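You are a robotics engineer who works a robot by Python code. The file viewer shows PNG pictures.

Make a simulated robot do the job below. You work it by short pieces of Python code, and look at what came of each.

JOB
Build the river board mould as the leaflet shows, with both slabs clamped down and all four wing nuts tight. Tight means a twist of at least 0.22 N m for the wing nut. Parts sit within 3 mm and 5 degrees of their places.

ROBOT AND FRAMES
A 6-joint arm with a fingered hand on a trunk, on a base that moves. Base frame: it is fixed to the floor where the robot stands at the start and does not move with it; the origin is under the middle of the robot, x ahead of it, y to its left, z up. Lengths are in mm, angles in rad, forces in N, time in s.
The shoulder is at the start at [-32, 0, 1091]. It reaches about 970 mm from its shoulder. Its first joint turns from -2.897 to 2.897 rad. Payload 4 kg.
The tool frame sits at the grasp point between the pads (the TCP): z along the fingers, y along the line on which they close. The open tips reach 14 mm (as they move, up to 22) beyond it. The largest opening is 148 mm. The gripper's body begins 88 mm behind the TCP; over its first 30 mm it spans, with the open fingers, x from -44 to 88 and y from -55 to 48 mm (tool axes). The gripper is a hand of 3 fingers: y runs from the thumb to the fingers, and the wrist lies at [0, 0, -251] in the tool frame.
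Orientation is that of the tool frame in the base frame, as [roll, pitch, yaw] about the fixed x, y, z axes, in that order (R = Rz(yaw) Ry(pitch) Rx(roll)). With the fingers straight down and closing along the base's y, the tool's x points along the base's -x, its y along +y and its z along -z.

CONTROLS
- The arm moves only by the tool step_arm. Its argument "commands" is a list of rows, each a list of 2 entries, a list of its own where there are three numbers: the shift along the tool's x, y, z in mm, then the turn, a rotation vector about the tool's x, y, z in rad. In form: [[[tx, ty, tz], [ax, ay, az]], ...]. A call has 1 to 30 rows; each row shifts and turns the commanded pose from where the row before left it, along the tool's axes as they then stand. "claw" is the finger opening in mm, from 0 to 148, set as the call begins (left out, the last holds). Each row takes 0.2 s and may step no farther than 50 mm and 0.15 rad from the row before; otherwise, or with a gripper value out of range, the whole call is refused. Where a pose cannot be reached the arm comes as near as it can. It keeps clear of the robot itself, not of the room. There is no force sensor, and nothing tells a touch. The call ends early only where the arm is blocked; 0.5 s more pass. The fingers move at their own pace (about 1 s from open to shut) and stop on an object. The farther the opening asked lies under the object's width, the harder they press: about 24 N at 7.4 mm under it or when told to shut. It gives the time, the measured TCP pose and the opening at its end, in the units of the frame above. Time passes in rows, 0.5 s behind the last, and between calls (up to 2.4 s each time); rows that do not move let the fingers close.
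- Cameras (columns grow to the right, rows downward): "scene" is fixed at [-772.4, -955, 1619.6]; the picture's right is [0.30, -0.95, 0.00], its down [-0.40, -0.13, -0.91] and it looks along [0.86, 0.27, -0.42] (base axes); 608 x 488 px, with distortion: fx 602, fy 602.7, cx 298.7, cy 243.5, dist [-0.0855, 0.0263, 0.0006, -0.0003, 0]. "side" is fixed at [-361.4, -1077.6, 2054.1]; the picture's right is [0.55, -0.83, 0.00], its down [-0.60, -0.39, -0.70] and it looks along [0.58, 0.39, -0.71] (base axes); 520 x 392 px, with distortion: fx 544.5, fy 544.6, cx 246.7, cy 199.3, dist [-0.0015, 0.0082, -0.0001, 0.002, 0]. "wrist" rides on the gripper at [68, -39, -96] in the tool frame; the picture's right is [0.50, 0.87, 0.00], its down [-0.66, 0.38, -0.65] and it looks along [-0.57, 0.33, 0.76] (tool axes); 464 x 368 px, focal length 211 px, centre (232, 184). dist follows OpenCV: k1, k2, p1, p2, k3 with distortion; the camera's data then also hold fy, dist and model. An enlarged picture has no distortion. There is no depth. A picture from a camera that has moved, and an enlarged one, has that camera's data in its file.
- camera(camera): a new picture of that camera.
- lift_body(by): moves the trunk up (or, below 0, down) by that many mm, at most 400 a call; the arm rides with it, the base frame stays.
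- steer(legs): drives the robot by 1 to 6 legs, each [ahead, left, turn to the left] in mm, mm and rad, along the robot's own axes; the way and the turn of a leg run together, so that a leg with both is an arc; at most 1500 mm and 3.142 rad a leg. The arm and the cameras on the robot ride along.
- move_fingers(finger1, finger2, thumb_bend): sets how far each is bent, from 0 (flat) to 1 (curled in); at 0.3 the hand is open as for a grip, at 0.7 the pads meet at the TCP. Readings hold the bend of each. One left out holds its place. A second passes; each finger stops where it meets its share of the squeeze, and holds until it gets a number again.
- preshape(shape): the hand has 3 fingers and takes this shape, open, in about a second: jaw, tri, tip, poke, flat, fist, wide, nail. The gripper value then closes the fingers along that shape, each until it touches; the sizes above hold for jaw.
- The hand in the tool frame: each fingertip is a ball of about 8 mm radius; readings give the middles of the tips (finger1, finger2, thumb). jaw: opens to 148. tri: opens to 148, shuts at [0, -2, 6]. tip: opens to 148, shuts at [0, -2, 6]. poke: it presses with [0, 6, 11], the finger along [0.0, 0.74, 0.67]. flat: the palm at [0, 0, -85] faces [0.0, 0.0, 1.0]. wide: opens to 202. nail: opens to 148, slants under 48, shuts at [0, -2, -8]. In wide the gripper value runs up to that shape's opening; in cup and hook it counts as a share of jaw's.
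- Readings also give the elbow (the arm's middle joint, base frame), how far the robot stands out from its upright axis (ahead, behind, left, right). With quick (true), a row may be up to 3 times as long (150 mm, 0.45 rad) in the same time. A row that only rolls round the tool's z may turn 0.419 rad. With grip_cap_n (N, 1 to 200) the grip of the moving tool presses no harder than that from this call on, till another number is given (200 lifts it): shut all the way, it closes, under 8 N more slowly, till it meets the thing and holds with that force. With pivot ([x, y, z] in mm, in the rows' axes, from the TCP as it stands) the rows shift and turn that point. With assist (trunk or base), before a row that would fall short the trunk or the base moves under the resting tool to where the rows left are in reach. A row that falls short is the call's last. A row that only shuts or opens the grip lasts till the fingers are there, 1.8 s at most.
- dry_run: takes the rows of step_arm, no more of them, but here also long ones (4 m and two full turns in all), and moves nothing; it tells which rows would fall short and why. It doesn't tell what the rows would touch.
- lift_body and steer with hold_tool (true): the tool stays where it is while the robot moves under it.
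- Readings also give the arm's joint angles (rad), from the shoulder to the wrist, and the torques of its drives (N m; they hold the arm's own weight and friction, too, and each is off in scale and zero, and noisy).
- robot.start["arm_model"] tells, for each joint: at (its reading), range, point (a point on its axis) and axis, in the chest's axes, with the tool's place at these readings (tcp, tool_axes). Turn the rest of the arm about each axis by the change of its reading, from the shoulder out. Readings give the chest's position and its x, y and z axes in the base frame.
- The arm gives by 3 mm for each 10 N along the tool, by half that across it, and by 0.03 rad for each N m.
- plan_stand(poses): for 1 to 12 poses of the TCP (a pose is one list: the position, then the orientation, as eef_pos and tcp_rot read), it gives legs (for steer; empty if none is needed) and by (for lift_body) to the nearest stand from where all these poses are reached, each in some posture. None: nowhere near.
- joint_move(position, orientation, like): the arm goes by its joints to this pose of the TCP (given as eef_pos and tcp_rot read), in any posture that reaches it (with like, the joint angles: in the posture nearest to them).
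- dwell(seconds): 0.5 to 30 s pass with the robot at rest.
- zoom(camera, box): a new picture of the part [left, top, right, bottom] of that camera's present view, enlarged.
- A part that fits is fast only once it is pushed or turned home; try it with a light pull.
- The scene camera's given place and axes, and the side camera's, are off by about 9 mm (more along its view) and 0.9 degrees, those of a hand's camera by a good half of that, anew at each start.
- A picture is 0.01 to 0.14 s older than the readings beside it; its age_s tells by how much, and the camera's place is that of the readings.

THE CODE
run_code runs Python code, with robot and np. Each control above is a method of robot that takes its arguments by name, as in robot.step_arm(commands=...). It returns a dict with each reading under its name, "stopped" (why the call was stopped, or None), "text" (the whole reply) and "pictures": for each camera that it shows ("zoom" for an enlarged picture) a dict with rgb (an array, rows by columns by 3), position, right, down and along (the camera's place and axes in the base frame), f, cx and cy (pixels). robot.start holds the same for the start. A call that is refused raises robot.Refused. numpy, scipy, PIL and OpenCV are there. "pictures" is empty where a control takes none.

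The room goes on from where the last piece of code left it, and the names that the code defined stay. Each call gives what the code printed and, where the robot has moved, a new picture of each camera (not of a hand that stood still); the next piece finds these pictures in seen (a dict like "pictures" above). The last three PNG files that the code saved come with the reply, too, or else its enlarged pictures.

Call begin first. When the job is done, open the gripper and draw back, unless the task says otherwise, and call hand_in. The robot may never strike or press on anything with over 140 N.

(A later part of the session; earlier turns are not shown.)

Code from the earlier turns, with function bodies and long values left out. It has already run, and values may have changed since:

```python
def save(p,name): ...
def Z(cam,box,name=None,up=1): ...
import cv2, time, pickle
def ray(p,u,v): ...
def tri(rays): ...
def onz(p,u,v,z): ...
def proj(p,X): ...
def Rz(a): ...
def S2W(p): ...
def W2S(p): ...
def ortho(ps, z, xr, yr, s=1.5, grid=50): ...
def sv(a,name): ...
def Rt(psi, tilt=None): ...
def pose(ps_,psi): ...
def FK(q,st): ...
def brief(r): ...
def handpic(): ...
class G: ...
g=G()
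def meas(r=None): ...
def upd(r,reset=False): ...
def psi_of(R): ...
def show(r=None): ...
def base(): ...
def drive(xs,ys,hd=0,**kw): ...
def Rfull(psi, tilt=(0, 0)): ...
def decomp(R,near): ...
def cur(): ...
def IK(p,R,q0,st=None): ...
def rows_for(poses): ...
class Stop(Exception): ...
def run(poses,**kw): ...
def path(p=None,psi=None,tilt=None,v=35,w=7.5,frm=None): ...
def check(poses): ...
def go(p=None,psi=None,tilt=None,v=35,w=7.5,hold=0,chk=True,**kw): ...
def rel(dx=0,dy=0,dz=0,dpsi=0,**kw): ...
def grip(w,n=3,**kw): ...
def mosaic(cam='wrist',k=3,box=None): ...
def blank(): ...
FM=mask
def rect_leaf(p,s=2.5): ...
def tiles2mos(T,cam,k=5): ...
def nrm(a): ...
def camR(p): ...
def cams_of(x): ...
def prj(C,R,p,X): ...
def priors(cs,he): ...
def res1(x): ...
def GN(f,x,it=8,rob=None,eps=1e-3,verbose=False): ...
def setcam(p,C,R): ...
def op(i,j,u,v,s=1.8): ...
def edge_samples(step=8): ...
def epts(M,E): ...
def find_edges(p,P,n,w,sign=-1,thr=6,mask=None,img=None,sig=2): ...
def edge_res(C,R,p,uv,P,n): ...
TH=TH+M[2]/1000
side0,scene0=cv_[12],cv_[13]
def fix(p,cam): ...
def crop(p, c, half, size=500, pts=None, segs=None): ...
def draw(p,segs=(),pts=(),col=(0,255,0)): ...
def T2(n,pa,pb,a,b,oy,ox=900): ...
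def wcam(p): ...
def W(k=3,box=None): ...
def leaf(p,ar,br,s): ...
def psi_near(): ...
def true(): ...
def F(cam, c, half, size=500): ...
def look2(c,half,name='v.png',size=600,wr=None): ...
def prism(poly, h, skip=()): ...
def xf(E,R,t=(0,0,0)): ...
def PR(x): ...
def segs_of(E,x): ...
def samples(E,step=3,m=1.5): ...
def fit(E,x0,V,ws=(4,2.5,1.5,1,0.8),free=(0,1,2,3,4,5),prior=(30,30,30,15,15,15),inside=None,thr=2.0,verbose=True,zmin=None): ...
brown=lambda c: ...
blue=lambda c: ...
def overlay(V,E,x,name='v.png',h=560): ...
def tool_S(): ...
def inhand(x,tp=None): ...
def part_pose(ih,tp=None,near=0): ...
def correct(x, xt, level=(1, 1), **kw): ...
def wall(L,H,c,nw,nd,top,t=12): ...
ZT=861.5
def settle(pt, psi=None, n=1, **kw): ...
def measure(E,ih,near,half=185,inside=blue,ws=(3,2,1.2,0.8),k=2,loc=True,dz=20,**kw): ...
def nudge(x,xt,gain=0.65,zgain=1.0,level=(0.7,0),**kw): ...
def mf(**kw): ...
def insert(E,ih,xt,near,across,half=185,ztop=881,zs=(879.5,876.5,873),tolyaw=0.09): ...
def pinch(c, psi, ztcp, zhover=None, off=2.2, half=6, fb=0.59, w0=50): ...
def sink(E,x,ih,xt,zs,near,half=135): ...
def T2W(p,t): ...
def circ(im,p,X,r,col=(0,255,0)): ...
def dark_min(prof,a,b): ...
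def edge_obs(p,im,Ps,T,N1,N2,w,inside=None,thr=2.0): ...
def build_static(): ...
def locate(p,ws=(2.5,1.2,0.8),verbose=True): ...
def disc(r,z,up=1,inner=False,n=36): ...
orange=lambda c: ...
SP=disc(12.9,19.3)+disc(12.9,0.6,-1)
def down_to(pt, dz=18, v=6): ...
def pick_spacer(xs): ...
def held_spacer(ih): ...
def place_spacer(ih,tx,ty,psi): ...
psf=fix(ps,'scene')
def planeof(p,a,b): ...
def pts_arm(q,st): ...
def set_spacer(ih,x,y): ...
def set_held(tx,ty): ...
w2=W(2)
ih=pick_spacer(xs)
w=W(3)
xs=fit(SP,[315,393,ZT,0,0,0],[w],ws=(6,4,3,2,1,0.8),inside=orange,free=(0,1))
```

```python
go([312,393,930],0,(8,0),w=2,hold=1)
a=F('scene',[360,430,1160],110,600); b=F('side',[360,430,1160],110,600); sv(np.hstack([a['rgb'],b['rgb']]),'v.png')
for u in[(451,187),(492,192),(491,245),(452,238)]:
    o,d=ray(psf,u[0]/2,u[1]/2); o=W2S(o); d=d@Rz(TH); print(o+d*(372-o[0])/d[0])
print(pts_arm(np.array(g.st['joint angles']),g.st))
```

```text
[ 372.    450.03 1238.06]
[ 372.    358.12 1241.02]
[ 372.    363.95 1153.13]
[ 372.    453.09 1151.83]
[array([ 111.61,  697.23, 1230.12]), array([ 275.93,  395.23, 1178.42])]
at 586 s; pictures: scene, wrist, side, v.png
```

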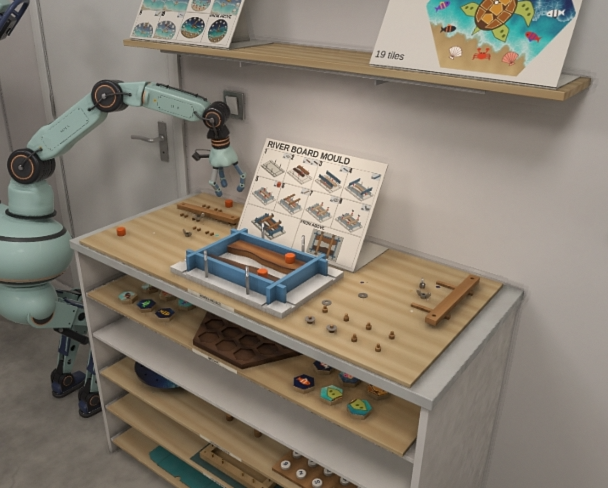

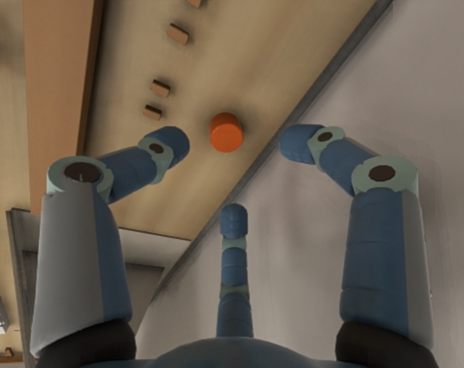

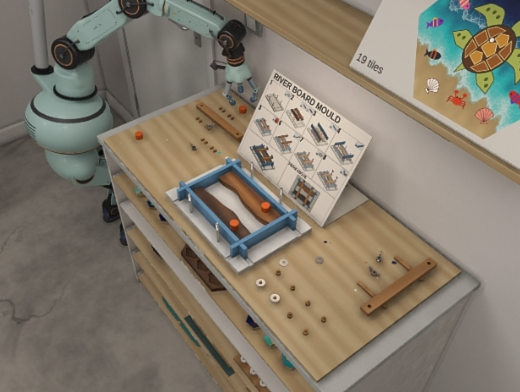

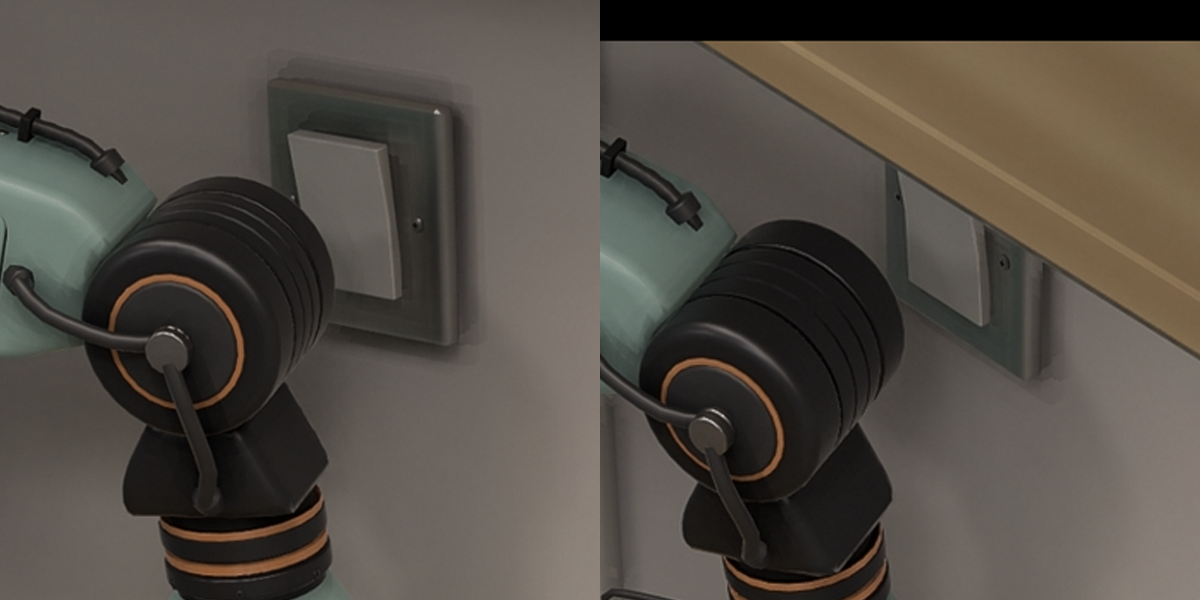

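```python
grip(44,2); go([312.5,392,905],0,(6.5,0),v=8,w=2,hold=1); p,s,t=true(); e=np.array([313.4,392,905])-p
rel(0.8*e[0],0.8*e[1],-24+0.8*e[2],v=6,hold=1); print(true())
grip(0,6,grip_cap_n=8); show(); rel(dz=10,v=4); rel(dx=-8,dz=20,v=8); rel(dx=-60,dz=15,v=12,hold=1); show()
w=W(3); p=W2S(w['tp']); x=fit(SP,[p[0]+1,p[1],p[2]-19.5,0,0,0],[w],ws=(4,3,2,1,0.8),inside=orange,free=(0,1,2,4,5),prior=(3,3,3,1,5,5))
ih=inhand(x,(p,Rz(TH).T@w['tR'])); overlay([crop(w,x[:3]+[0,0,10],40),F('scene',x[:3]+[0,0,15],45)],SP,x,h=400)
```

```text
(array([314.43, 392.  , 881.75]), np.float64(-0.05103103893463867), array([6.3 , 0.03]))
t 591.4 S [313.31 390.67 881.2 ] psi -0.0 tilt [ 6.27 -0.  ] dcmd [ 0.35  0.91 -0.31] w 21.2 stop None
   q [1.03, 0.766, 0.0, 1.047, 0.284, 1.182, -1.121] tau [3.67, -24.36, -0.37, -6.18, 0.1, -0.35, -0.1] tips [[17.4, 9.5, 6.3], [-16.5, 9.2, 6.0], [-0.1, -16.9, 5.9]]
t 595.2 S [246.83 391.62 927.3 ] psi -0.0 tilt [ 6.27 -0.  ] dcmd [1.88 1.86 0.79] w 21.2 stop None
   q [1.138, 0.634, 0.0, 1.189, 0.3, 1.203, -1.232] tau [4.11, -22.02, -0.32, -6.44, -0.01, -0.26, -0.15] tips [[17.4, 9.5, 6.3], [-16.5, 9.2, 6.0], [-0.1, -16.9, 5.9]]
fit [250.   391.21 908.23   0.     0.73  -0.81] n [46] med 0.32 inl 0.89
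at 595 s; pictures: scene, wrist, side, v.png
```

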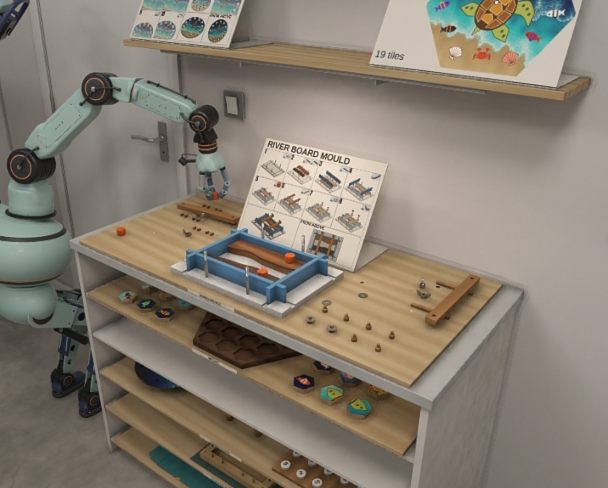

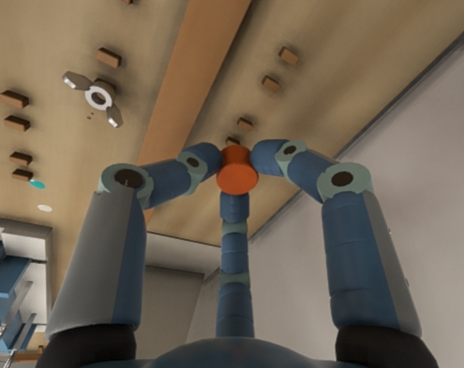

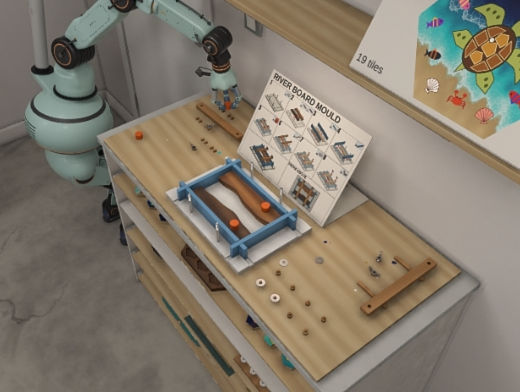

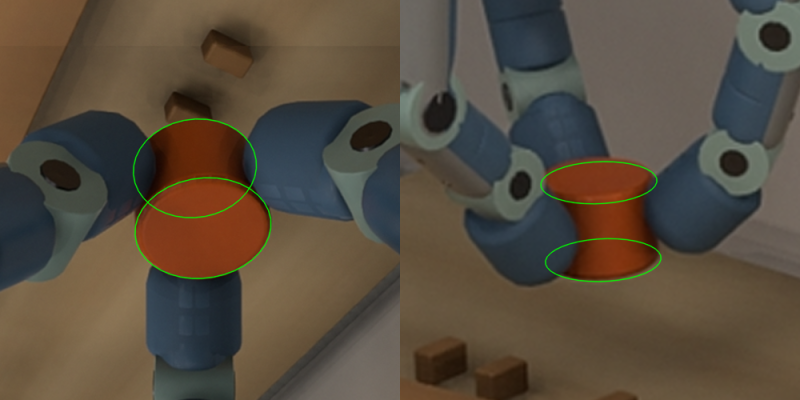

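```python
go([-62,390,935],v=25); down_to([-62,390,ZT+19.2],dz=15,v=3); grip(44,4); rel(dz=50,v=10)
go([75,325,925],-30,(0,0),claw=110,hold=2); n2a=W(6,(170,60,300,190))
go([60,325,925],-120,hold=2); n2b=W(6,(170,60,300,190))
go([170,380,930],-30,hold=2); n1a=W(6,(170,60,300,190))
go([160,380,930],-120,hold=2); n1b=W(6,(170,60,300,190))
sv(np.vstack([np.hstack([crop(v,[60,325,873],30,450)['rgb'] for v in(n2a,n2b,side0,scene0)]),np.hstack([crop(v,[160,379,880],30,450)['rgb'] for v in(n1a,n1b,side0,scene0)])]),'v.png')
```

```text
down [-62.42 391.26 880.98] err [-0.42  1.26  0.28]
at 614 s; pictures: scene, wrist, side, v.png
```

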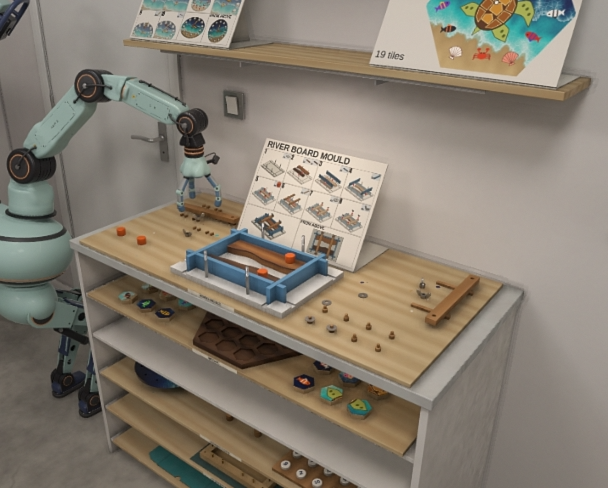

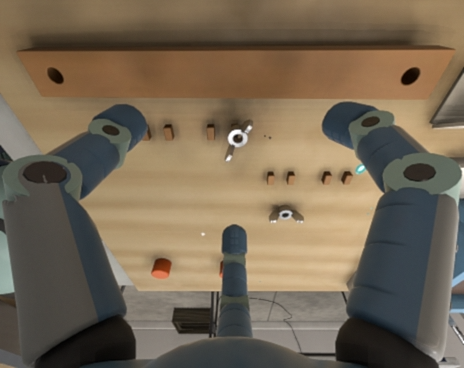

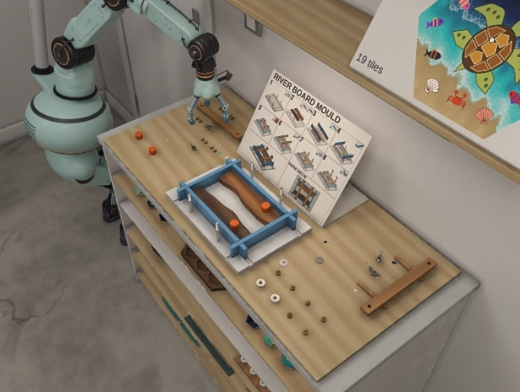

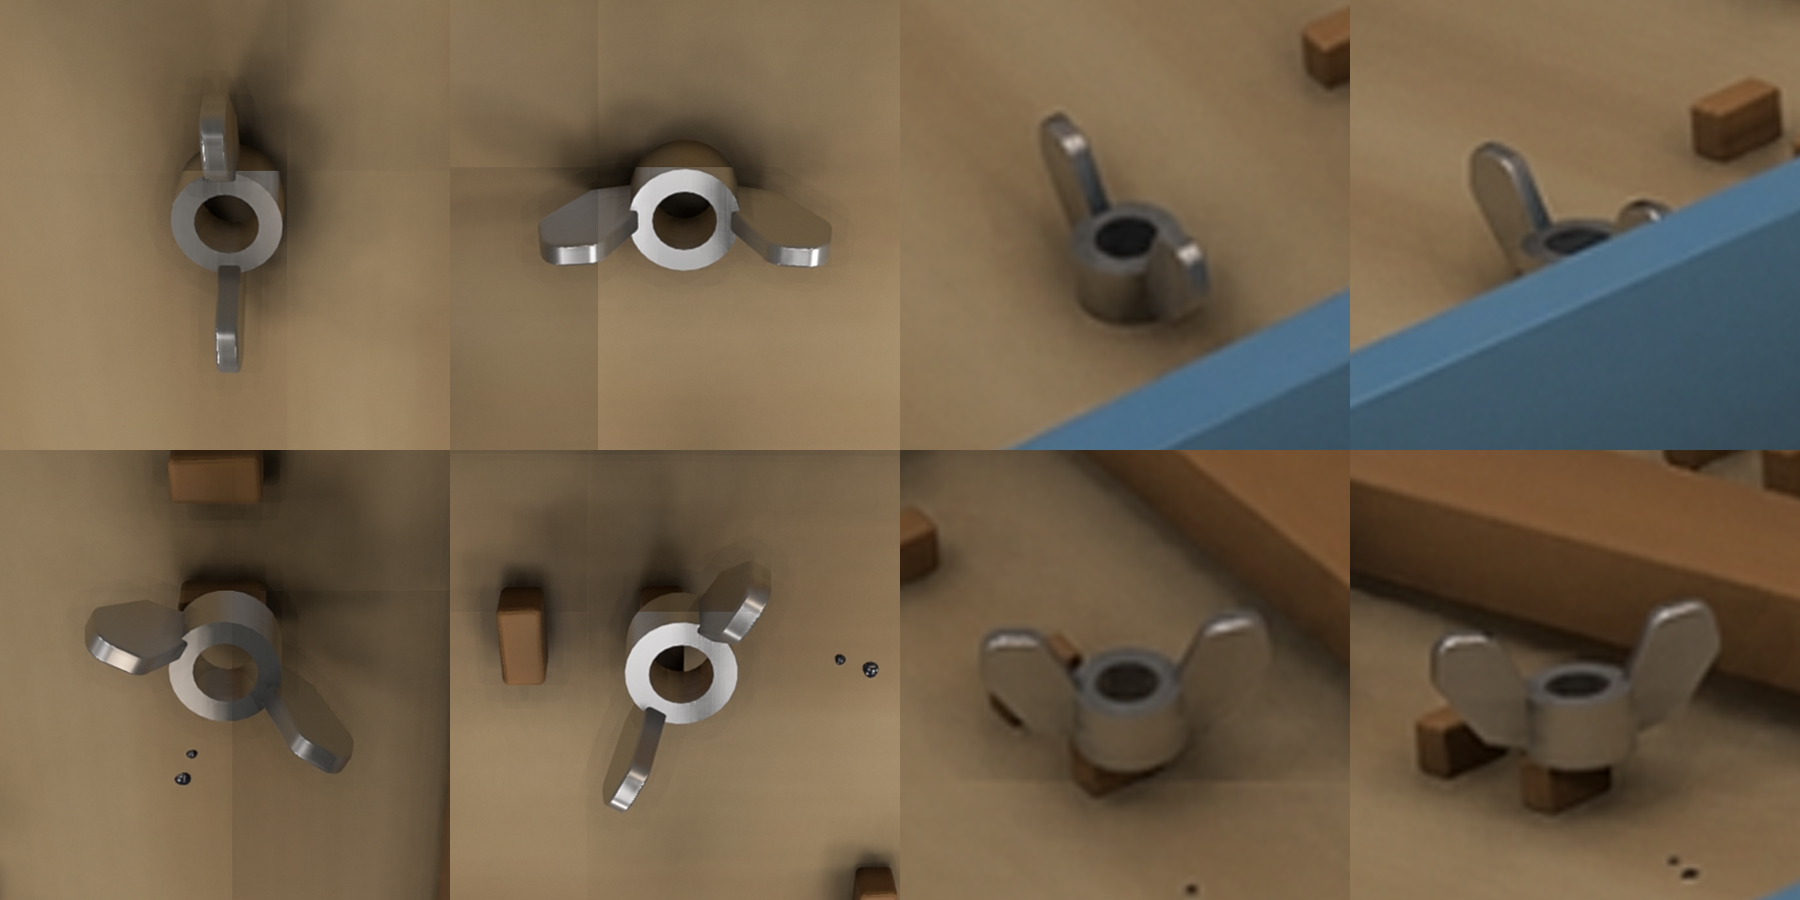

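```python
go([60,570,1000],-60,claw=70)
drive(-530,935,0); upd(robot.lift_body(by=90),True); drive(-530,330,0)
go([-200,200,1060],-20,(0,0)); drive(-475,330,0)
go([-60,391,990],0,(0,0)); go([-60,391,925],hold=2)
w=W(3); xs=fit(SP,[-59,391,ZT,0,0,0],[w],ws=(6,4,3,2,1,0.8),inside=orange,free=(0,1))
ih=pick_spacer(xs); go([None,None,995],v=20)
def place_spacer(tx,ty,psi):
    go([tx*0.96,ty,1000],psi,(0,0)); go([tx*0.96,ty,938],v=15,hold=1)
    x=held_spacer(ih); rel(tx*0.985-x[0],ty-x[1],902-x[2],v=6,hold=1)
    return set_held(tx,ty)
xsFL=place_spacer(-56,70,60)
```

```text
base [-536.26  935.95   -0.62] None [260.0, 316.0, 362.0, 432.0]
base [-529.94  330.7     0.06] None [260.0, 298.0, 362.0, 432.0]
base [-473.47  330.11   -0.17] None [393.0, 298.0, 362.0, 260.0]
fit [-59.53 390.49 861.5    0.     0.     0.  ] n [48] med 0.33 inl 0.77
down [-58.91 390.4  880.18] err [ 0.62 -0.09  0.18]
t 639.5 S [-59.12 390.2  880.2 ] psi -0.3 tilt [ 0.09 -0.17] dcmd [ 1.35  0.54 -1.22] w 20.6 stop None
   q [-0.134, 0.365, 0.0, 2.002, -0.042, 0.614, 0.169] tau [-0.27, -17.53, -0.34, -4.05, 0.01, -0.31, -0.14] tips [[17.7, 11.1, 5.5], [-15.7, 9.3, 6.1], [0.1, -15.6, 5.5]]
t 641.8 S [-58.9  388.69 920.4 ] psi -0.3 tilt [ 0.15 -0.  ] dcmd [ 1.57 -0.98 -1.02] w 20.7 stop None
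   q [-0.136, 0.288, 0.0, 1.981, -0.038, 0.712, 0.164] tau [-0.21, -16.18, -0.42, -4.73, 0.0, -0.27, -0.11] tips [[17.7, 11.1, 5.5], [-15.7, 9.3, 6.1], [0.1, -15.6, 5.5]]
fit [-55.84 390.2  902.56   0.     3.8   -1.37] n [45] med 0.36 inl 0.76
in hand [ 0.91  3.19 17.85]
spacer [-51.4   72.53 919.28  60.18   3.27  -2.08]
spacer [-55.58  70.02 901.96  60.12   3.19  -2.08]
spacer [-55.92  70.02 899.05  60.12   3.43  -1.84]
locate n 54 292 med 0.30 d [-0.22 -0.45 -0.05] tcp [-56.66  65.61 983.52]
fit [-55.91  68.71 899.34   0.     0.     0.  ] n [22, 38, 50] med 0.26 inl 0.96
at 654 s; pictures: scene, wrist, side, v.png
```

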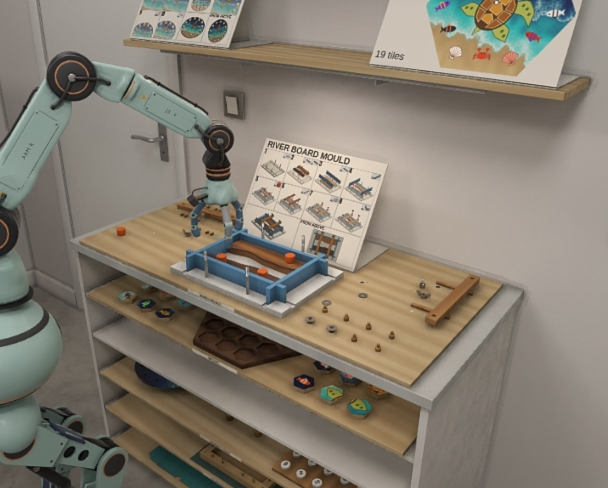

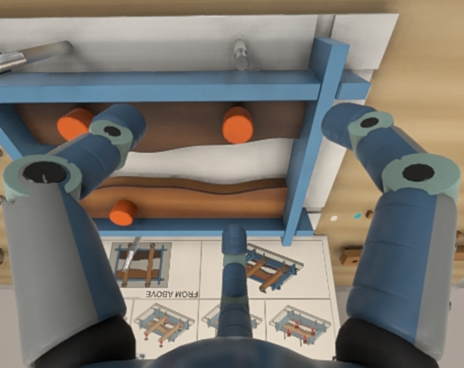

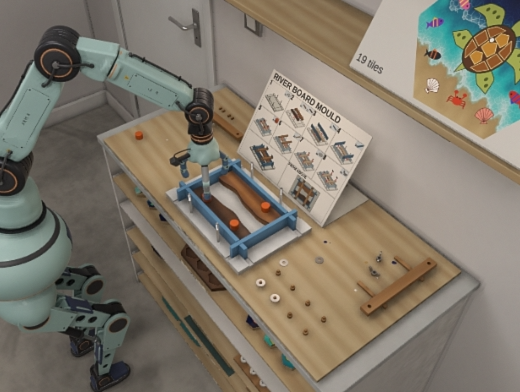

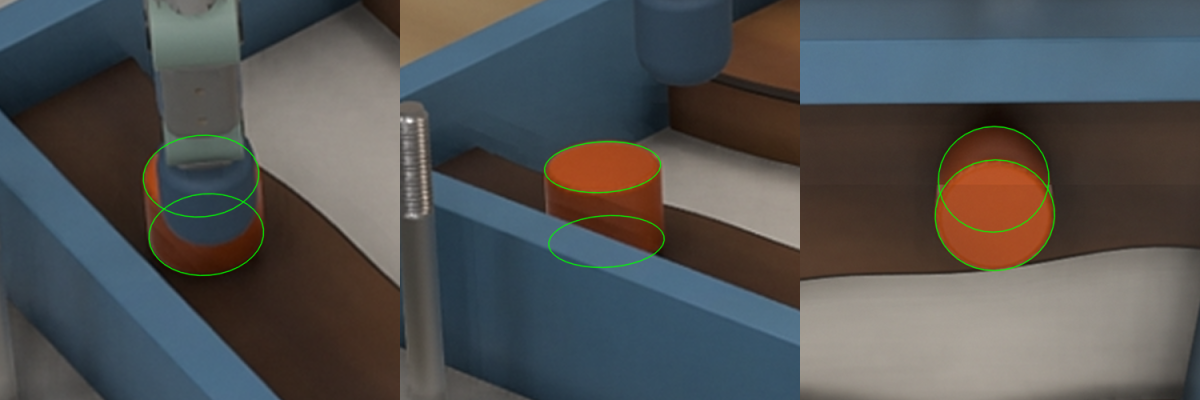

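```python
go([-60,300,1000],20,claw=70); go([-60,490,990],0); go([-60,490,925],hold=2)
w=W(3); xs=fit(SP,[-59,490,ZT,0,0,0],[w],ws=(6,4,3,2,1,0.8),inside=orange,free=(0,1))
ih=pick_spacer(xs); go([None,None,995],v=20)
xsBL=place_spacer(56,70,120)
```

```text
fit [-56.97 489.53 861.5    0.     0.     0.  ] n [50] med 0.24 inl 0.84
down [-57.16 489.8  878.86] err [-0.19  0.27 -1.14]
t 664.4 S [-57.61 489.99 878.7 ] psi 0.2 tilt [0.03 0.  ] dcmd [ 0.81 -1.03 -2.58] w 24.4 stop None
   q [-0.349, 0.421, 0.0, 1.915, -0.089, 0.656, 0.41] tau [-0.75, -18.48, -0.32, -4.27, 0.03, -0.31, -0.13] tips [[15.7, 9.2, 4.8], [-16.0, 8.7, 4.9], [-0.6, -19.6, 4.8]]
t 666.3 S [-56.76 488.49 918.6 ] psi 0.2 tilt [0.03 0.06] dcmd [ 1.66 -2.53 -2.68] w 24.1 stop None
   q [-0.353, 0.347, 0.0, 1.892, -0.08, 0.752, 0.401] tau [-0.97, -17.17, -0.45, -5.07, 0.0, -0.24, -0.09] tips [[15.5, 8.0, 5.3], [-16.0, 8.7, 4.9], [-0.6, -19.6, 4.8]]
fit [-56.54 487.97 902.99   0.    -0.96  -1.5 ] n [45] med 0.24 inl 0.84
in hand [-1.28 -0.65 16.34]
spacer [ 56.46  69.39 919.36 119.56  -0.02  -1.  ]
spacer [ 54.43  70.1  902.24 119.55  -0.48  -1.54]
spacer [ 55.82  69.79 902.09 119.51  -0.14  -1.33]
spacer [ 55.62  69.57 899.05 119.52  -1.39  -1.29]
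locate n 44 194 med 0.16 d [ 0.3  -0.3  -0.08] tcp [ 54.19  69.38 983.83]
fit [ 55.26  69.32 899.35   0.     0.     0.  ] n [53, 49, 50] med 0.29 inl 0.94
at 680 s; pictures: scene, wrist, side, v.png
```

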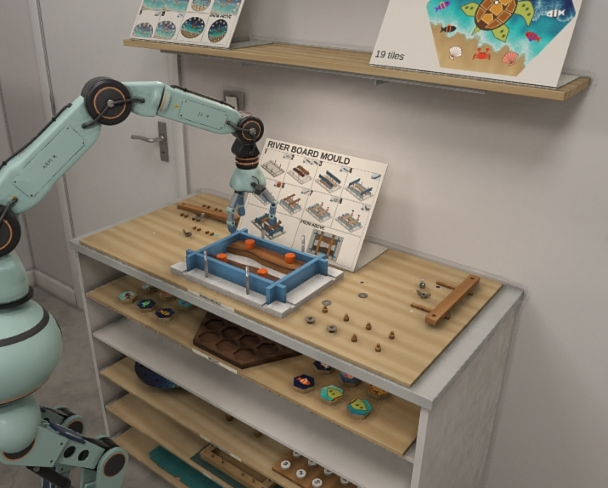

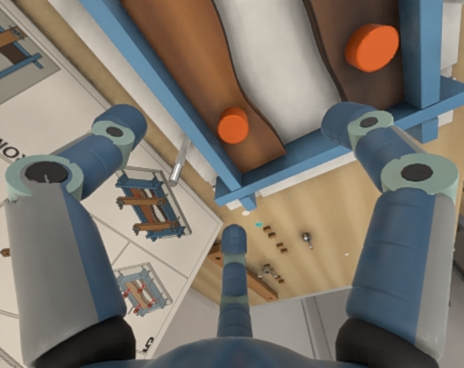

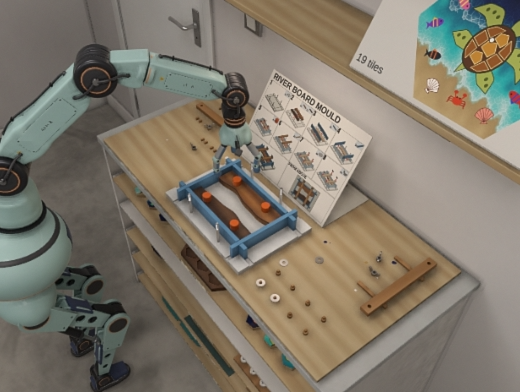

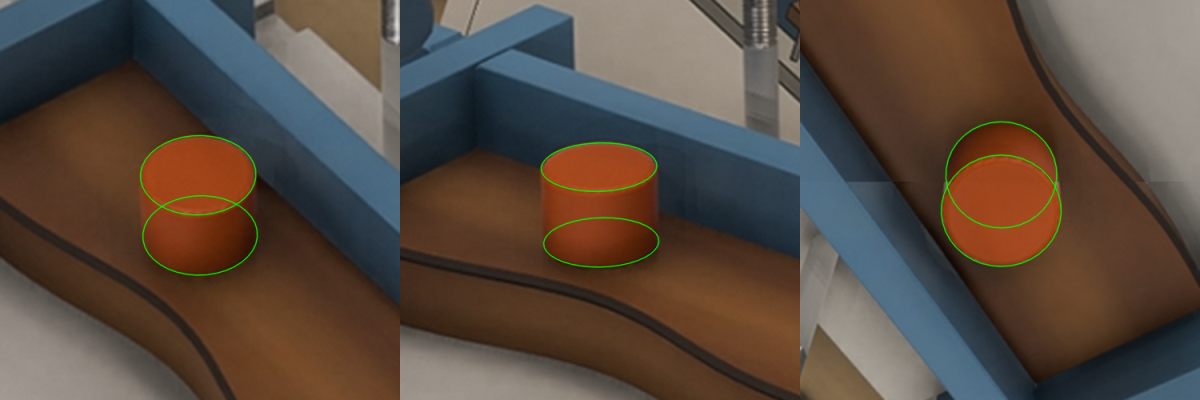

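```python
SV=[]
for P,s_ in[([30,60,1020],60),([0,60,1020],-30),([-60,0,1020],-120),([-120,20,1020],60),([20,-30,1020],100)]:
    go(P,s_,(0,0),claw=148,hold=2); SV.append(locate(W(4)))
studs={'FL':[-112,70,954.4],'BL':[112,70,954.4],'FR':[-112,-70,954.4],'BR':[112,-70,954.4]}
TOP=disc(3.0,0,n=24); rows=[]
FM4=cv2.resize(FM,None,fx=4/3,fy=4/3)
for n,c in studs.items():
    ims=[]
    for v in SV:
        u=proj(v,S2W(c)); ok=30<u[0]<1826 and 30<u[1]<1440 and (S2W(c)-v['position'])@v['along']>0 and FM4[int(u[1]),int(u[0])]==0
        ims.append(draw(crop(v,c,9,240),segs_of(TOP,np.r_[c,0,0,0])) if ok else np.zeros((240,240,3),np.uint8))
    ims+=[draw(crop(v,c,9,240),segs_of(TOP,np.r_[c,0,0,0])) for v in(side0,scene0)]
    rows.append(np.hstack(ims))
sv(np.vstack(rows),'v.png')
```

```text
locate n 59 187 med 0.17 d [0.47 0.23 0.65] tcp [  30.09   59.17 1018.61]
locate n 59 357 med 0.19 d [ 0.03 -0.1  -0.24] tcp [   1.53   59.24 1018.57]
locate n 50 182 med 0.22 d [-0.94  0.16 -1.29] tcp [ -58.44    1.27 1018.72]
locate n 67 390 med 0.21 d [-1.12 -0.85  0.11] tcp [-119.46   20.25 1017.96]
locate n 63 274 med 0.14 d [-1.06  0.45 -0.12] tcp [  22.33  -30.45 1018.68]
at 695 s; pictures: scene, wrist, side, v.png
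```

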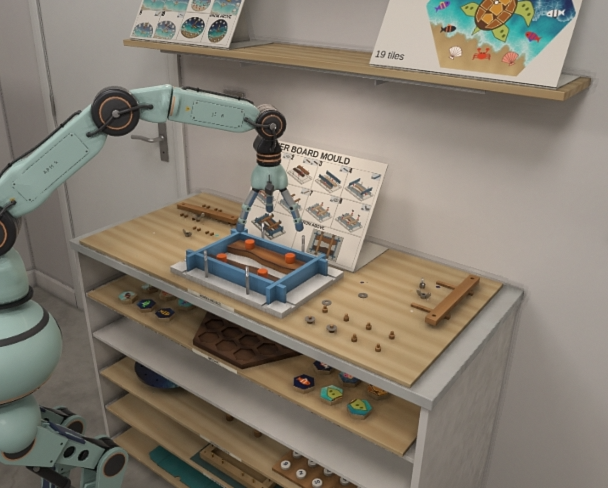

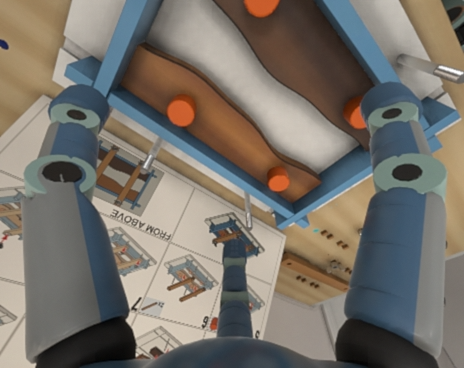

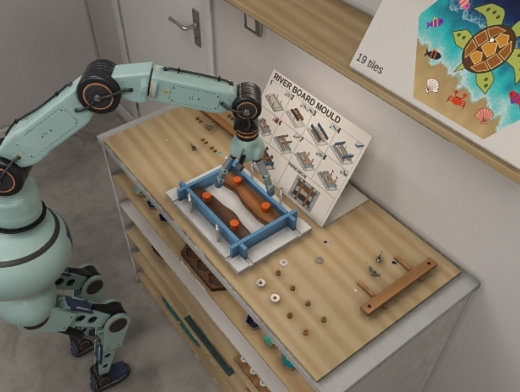

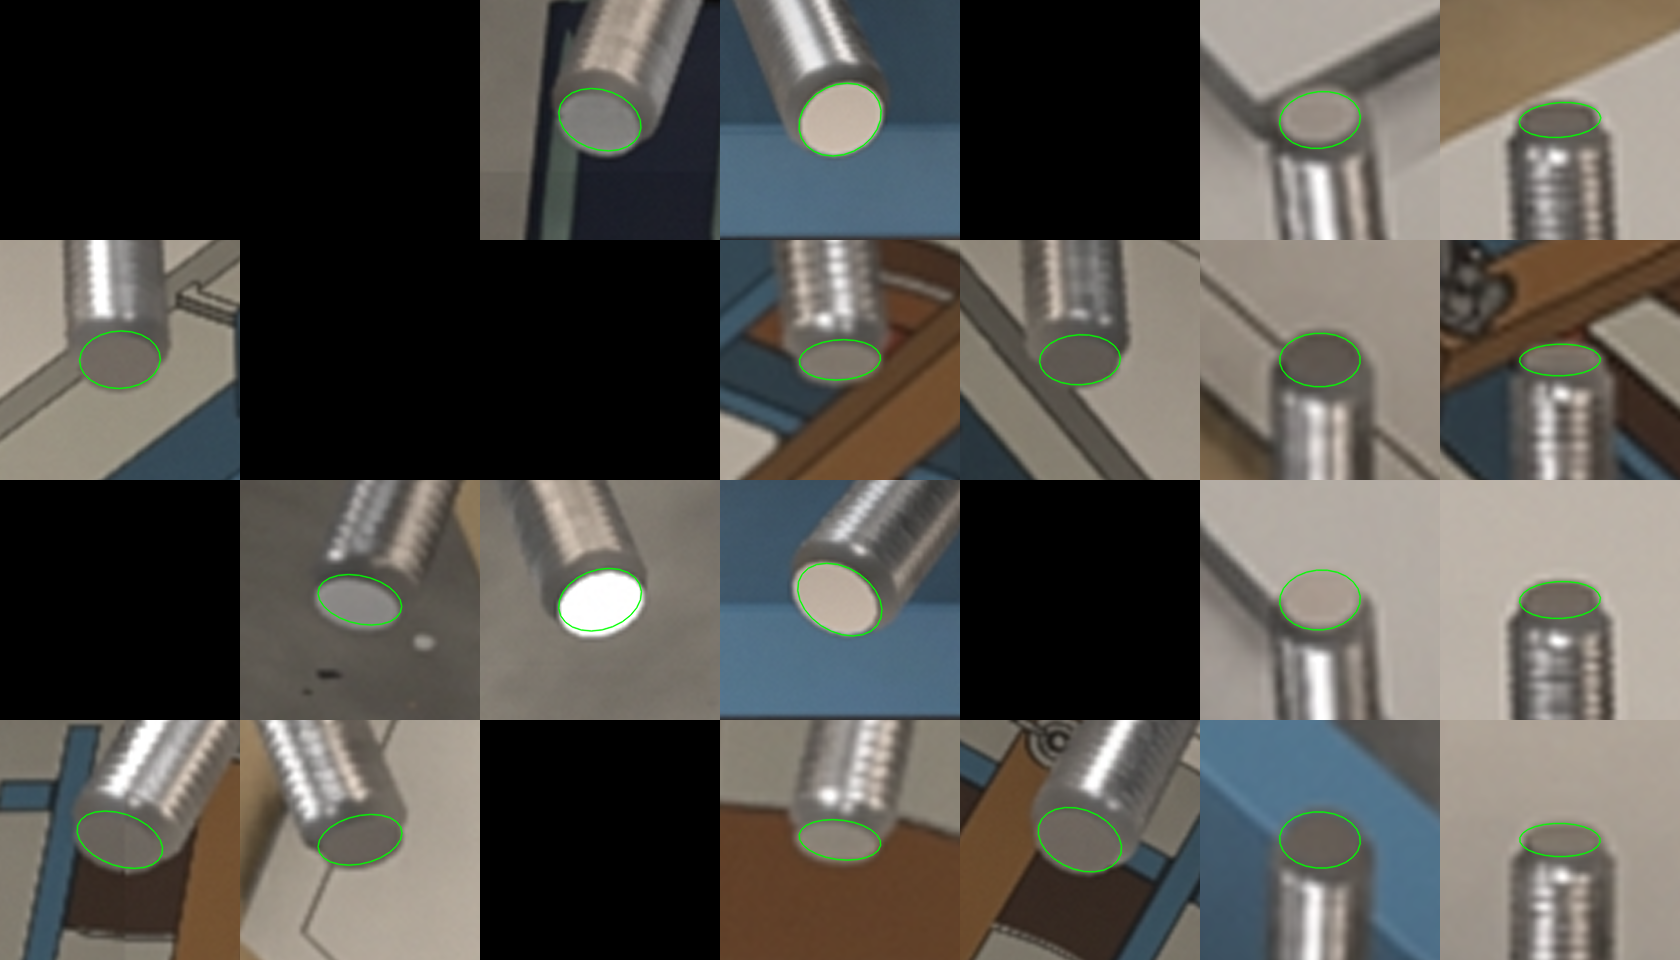

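```python
ZS=954.6
go([0,300,1010],60,claw=148); drive(-462,385,0)
go([150,388,975],60,(5,0),hold=2); b1=W(4)
def bar(Wd,H,L=130,rh=5):
    E=prism([(-Wd,-L),(Wd,-L),(Wd,L),(-Wd,L)],H)
    for y in(-112,112): E+=xf(disc(rh,H,inner=True,n=16),np.eye(3),np.array([0,y,0]))
    return E
wood=lambda c:(c[:,0]>1.3*c[:,1])&(c[:,1]>=c[:,2]*1.1)
for Wd,H in[(14,14),(14,15),(14,16),(13.5,15)]:
    print(Wd,H,end=' '); xb=fit(bar(Wd,H),[206,387,867,0.3,-2.5,0],[b1,side0,scene0],ws=(4,3,2,1,0.8),inside=wood)
BAR=bar(14,15); xb=fit(BAR,xb,[b1,side0,scene0],ws=(2,1,0.8),inside=wood)
sv(np.hstack([draw(crop(v,c,35,450),segs_of(BAR,xb)) for v,c in((b1,[206,275,880]),(b1,[206,500,872]),(side0,[206,275,880]),(scene0,[206,275,880]))]),'v.png')
```

```text
base [-461.79  385.54   -0.34] None [567.0, 297.0, 363.0, 260.0]
14 14 fit [205.89 385.91 868.55  -0.13  -2.79   0.04] n [344, 348, 326] med 0.53 inl 0.70
14 15 fit [206.18 385.97 867.51  -0.16  -2.84  -0.21] n [343, 346, 323] med 0.73 inl 0.62
14 16 fit [206.03 385.84 866.51  -0.12  -2.8   -0.16] n [310, 332, 319] med 0.76 inl 0.63
13.5 15 fit [206.12 385.86 867.72  -0.09  -2.81  -1.46] n [346, 350, 324] med 0.61 inl 0.66
fit [206.21 385.97 867.51  -0.15  -2.84  -0.27] n [345, 346, 323] med 0.75 inl 0.63
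at 700 s; pictures: scene, wrist, side, v.png
```

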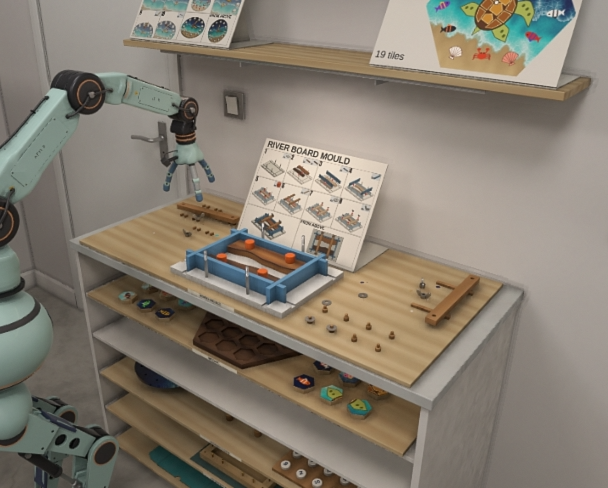

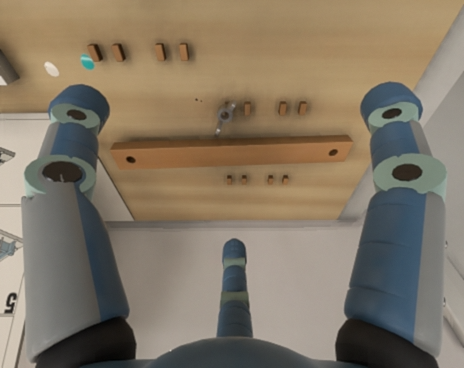

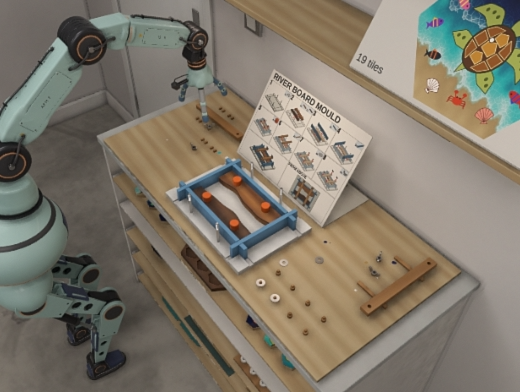

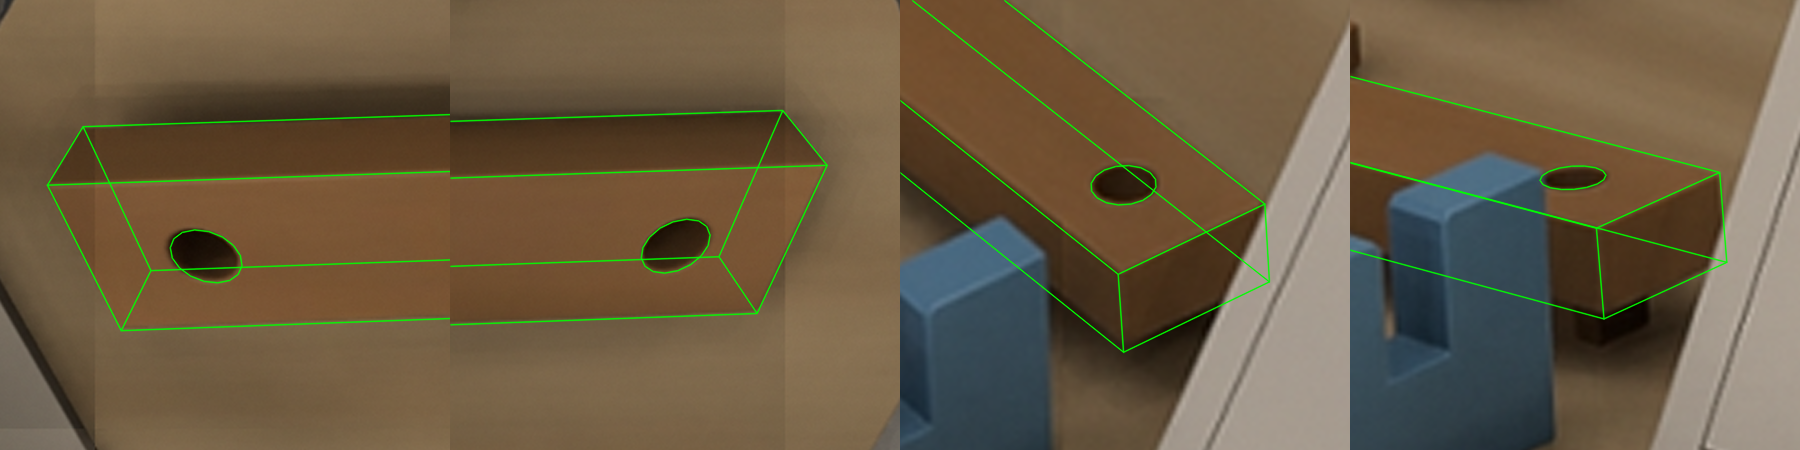

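```python
BAR=bar(13.9,14); xb=fit(BAR,xb,[b1,side0,scene0],ws=(2,1,0.8),inside=wood)
go([212,392,935],0,(3,-2.8),claw=56,hold=1); down_to([213.3,392,881.3],dz=26); show()
look2([200,388,885],60,wr=[120,80,350,262],size=520)
```

```text
fit [205.88 385.91 868.58  -0.12  -2.79  -0.22] n [344, 348, 325] med 0.51 inl 0.71
down [214.42 391.77 881.98] err [ 1.12 -0.23  0.68]
t 705.3 S [213.65 391.8  881.6 ] psi 0.4 tilt [ 2.8  -2.79] dcmd [-0.87 -0.26  0.75] w 55.0 stop None
   q [-0.024, 0.986, 0.0, 0.747, -0.054, 1.201, 0.035] tau [0.36, -27.5, -0.34, -6.21, -0.01, -0.43, -0.15] tips [[30.7, 18.7, 6.1], [-30.8, 18.1, 5.8], [-0.1, -36.4, 6.1]]
at 705 s; pictures: scene, wrist, side, v.png
```

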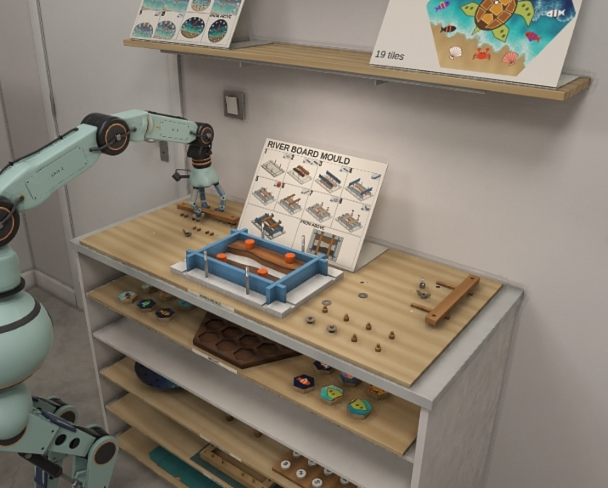

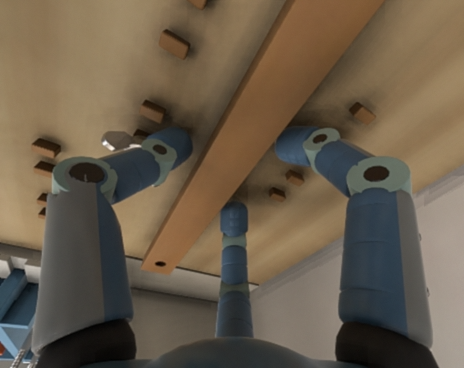

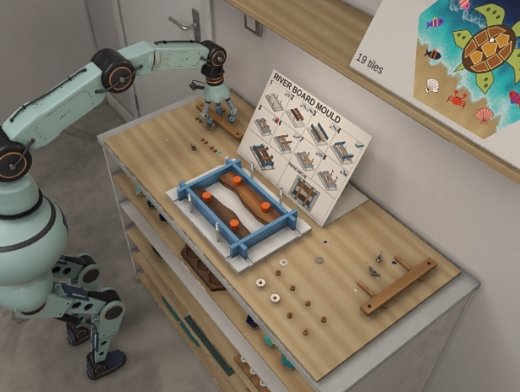

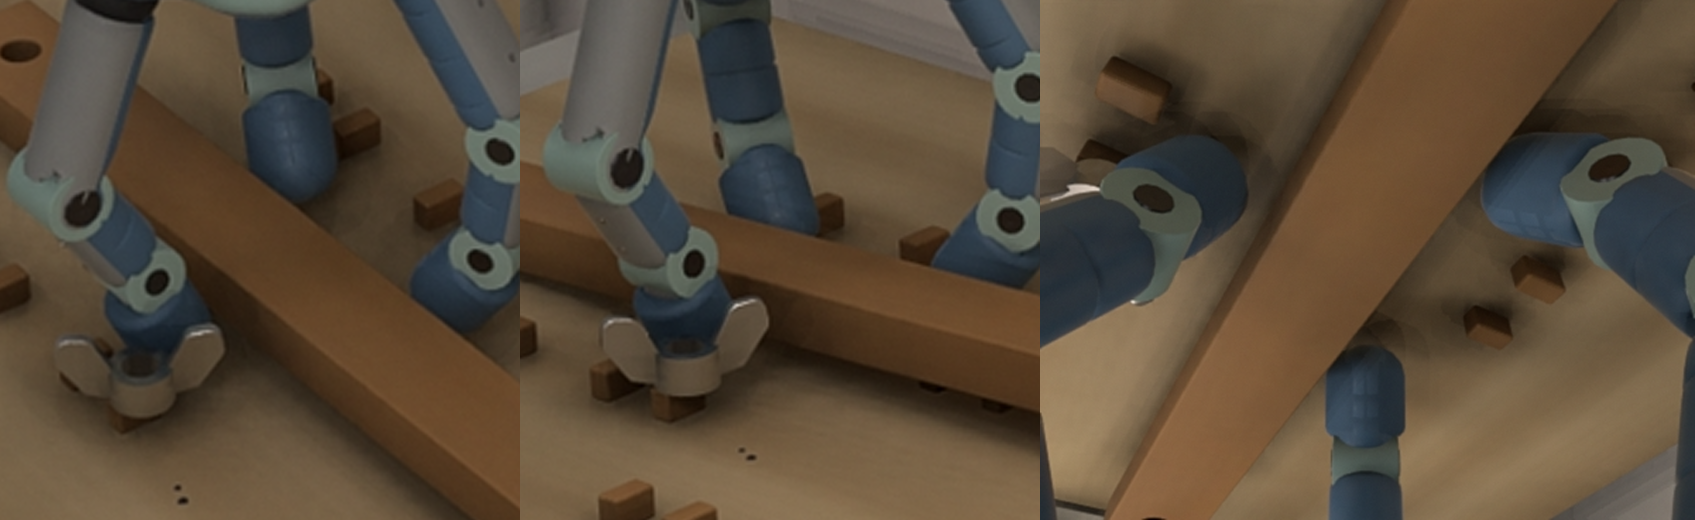

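```python
rel(-2.3,0,-1.4,v=2,hold=1,grip_cap_n=15); print(true())
mf(finger1=0.59,finger2=0.59,thumb_bend=0.70); upd(robot.dwell(seconds=1)); show()
rel(dz=10,v=4,hold=1); rel(dx=-3,dz=40,v=8,hold=2); show()
V=[F(k,[205,386,925],150,800) for k in('side','scene')]+[W(2)]
xb=fit(BAR,xb+[-3,0,50,0,0,0],V,ws=(5,4,2.5,1.5,1),inside=wood); ih=inhand(xb); print(ih[0]); overlay(V,BAR,xb)
```

```text
(array([211.78, 392.64, 881.68]), np.float64(0.2521761259847608), array([ 2.79, -2.6 ]))
bend [0.58, 0.58, 0.67] [[25.1, 13.6, 6.0], [-25.0, 14.5, 5.8], [0.6, -26.3, 12.8]] None
t 708.4 S [209.54 392.03 882.  ] psi 0.3 tilt [ 2.51 -2.62] dcmd [-2.68 -0.03  2.55] w 31.9 stop None
   q [-0.024, 0.977, 0.0, 0.759, -0.052, 1.203, 0.035] tau [0.03, -23.41, -0.35, -5.0, -0.02, -0.96, -0.13] tips [[24.7, 14.0, 5.2], [-24.4, 13.4, 5.2], [0.6, -26.3, 12.8]]
t 711.2 S [208.37 391.73 930.1 ] psi 0.4 tilt [ 2.8 -2.5] dcmd [-0.85 -0.34  0.65] w 31.6 stop None
   q [-0.024, 0.913, 0.0, 0.752, -0.054, 1.267, 0.031] tau [0.26, -26.81, -0.42, -6.9, -0.02, -0.29, -0.15] tips [[25.2, 14.0, 5.3], [-24.9, 13.4, 5.8], [0.1, -24.5, 11.9]]
fit [204.45 386.18 916.15   0.16  -1.96 -11.78] n [306, 334, 168] med 0.28 inl 0.88
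[-5.7  -5.02 14.43]
at 711 s; pictures: scene, wrist, side, v.png
```

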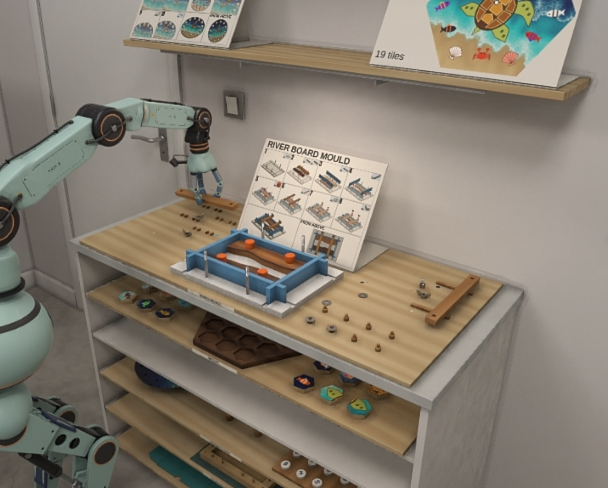

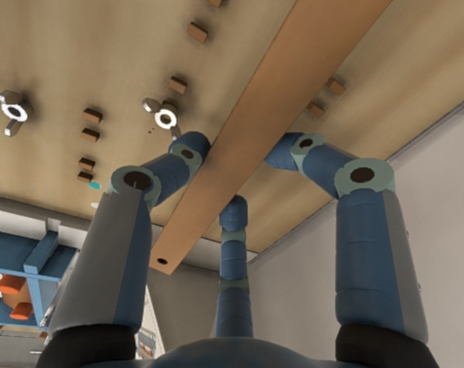

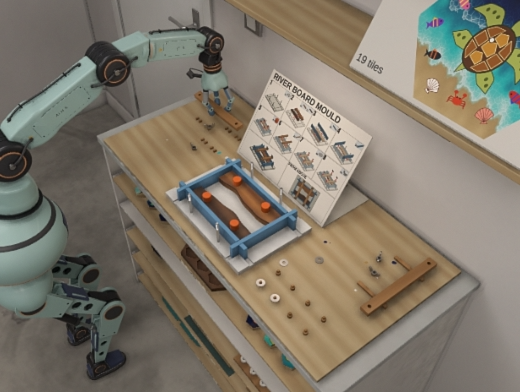

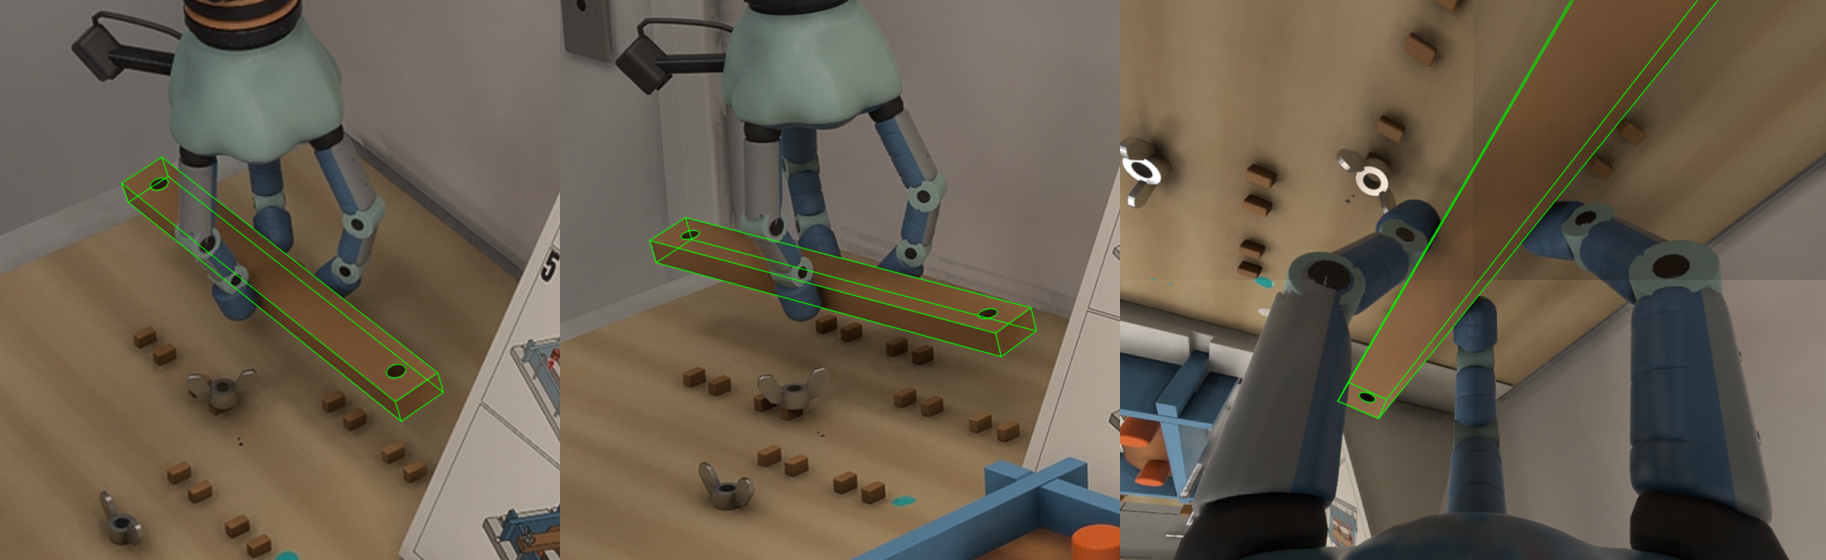

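```python
go([100,386,990],v=15); go([20,250,1005],45,(0,0),v=18,w=4); go([0,75,1005],90,v=18,w=4,hold=1)
xb=part_pose(ih,near=90); correct(xb,[0,70,980,90,0,0],v=10,w=2,hold=1)
xb=part_pose(ih,near=90); correct(xb,[0,70,962,90,0,0],v=6,hold=2)
xb,ih=measure(BAR,ih,90,half=150,inside=wood,dz=5,ws=(4,3,2,1.2,0.8)); show(); print(ih[0]); overlay(g.V,BAR,xb)
```

```text
locate n 23 179 med 0.21 d [ 0.23 -0.7   0.11] tcp [ -5.71  76.29 975.68]
fit [  0.1   68.77 962.35  89.98   0.49  -0.08] n [330, 337, 170] med 0.20 inl 0.95
t 722.1 S [ -6.12  77.14 975.2 ] psi 90.1 tilt [ 0.43 -9.22] dcmd [-1.42  0.15 -0.19] w 31.8 stop None
   q [0.531, 0.466, 0.0, 1.518, -0.068, 0.932, -2.061] tau [1.36, -21.42, -0.47, -5.92, -0.21, -0.52, -0.1] tips [[23.1, 14.0, 4.4], [-24.9, 13.4, 5.8], [0.1, -24.5, 11.9]]
[-5.7  -5.29 14.41]
at 722 s; pictures: scene, wrist, side, v.png
```

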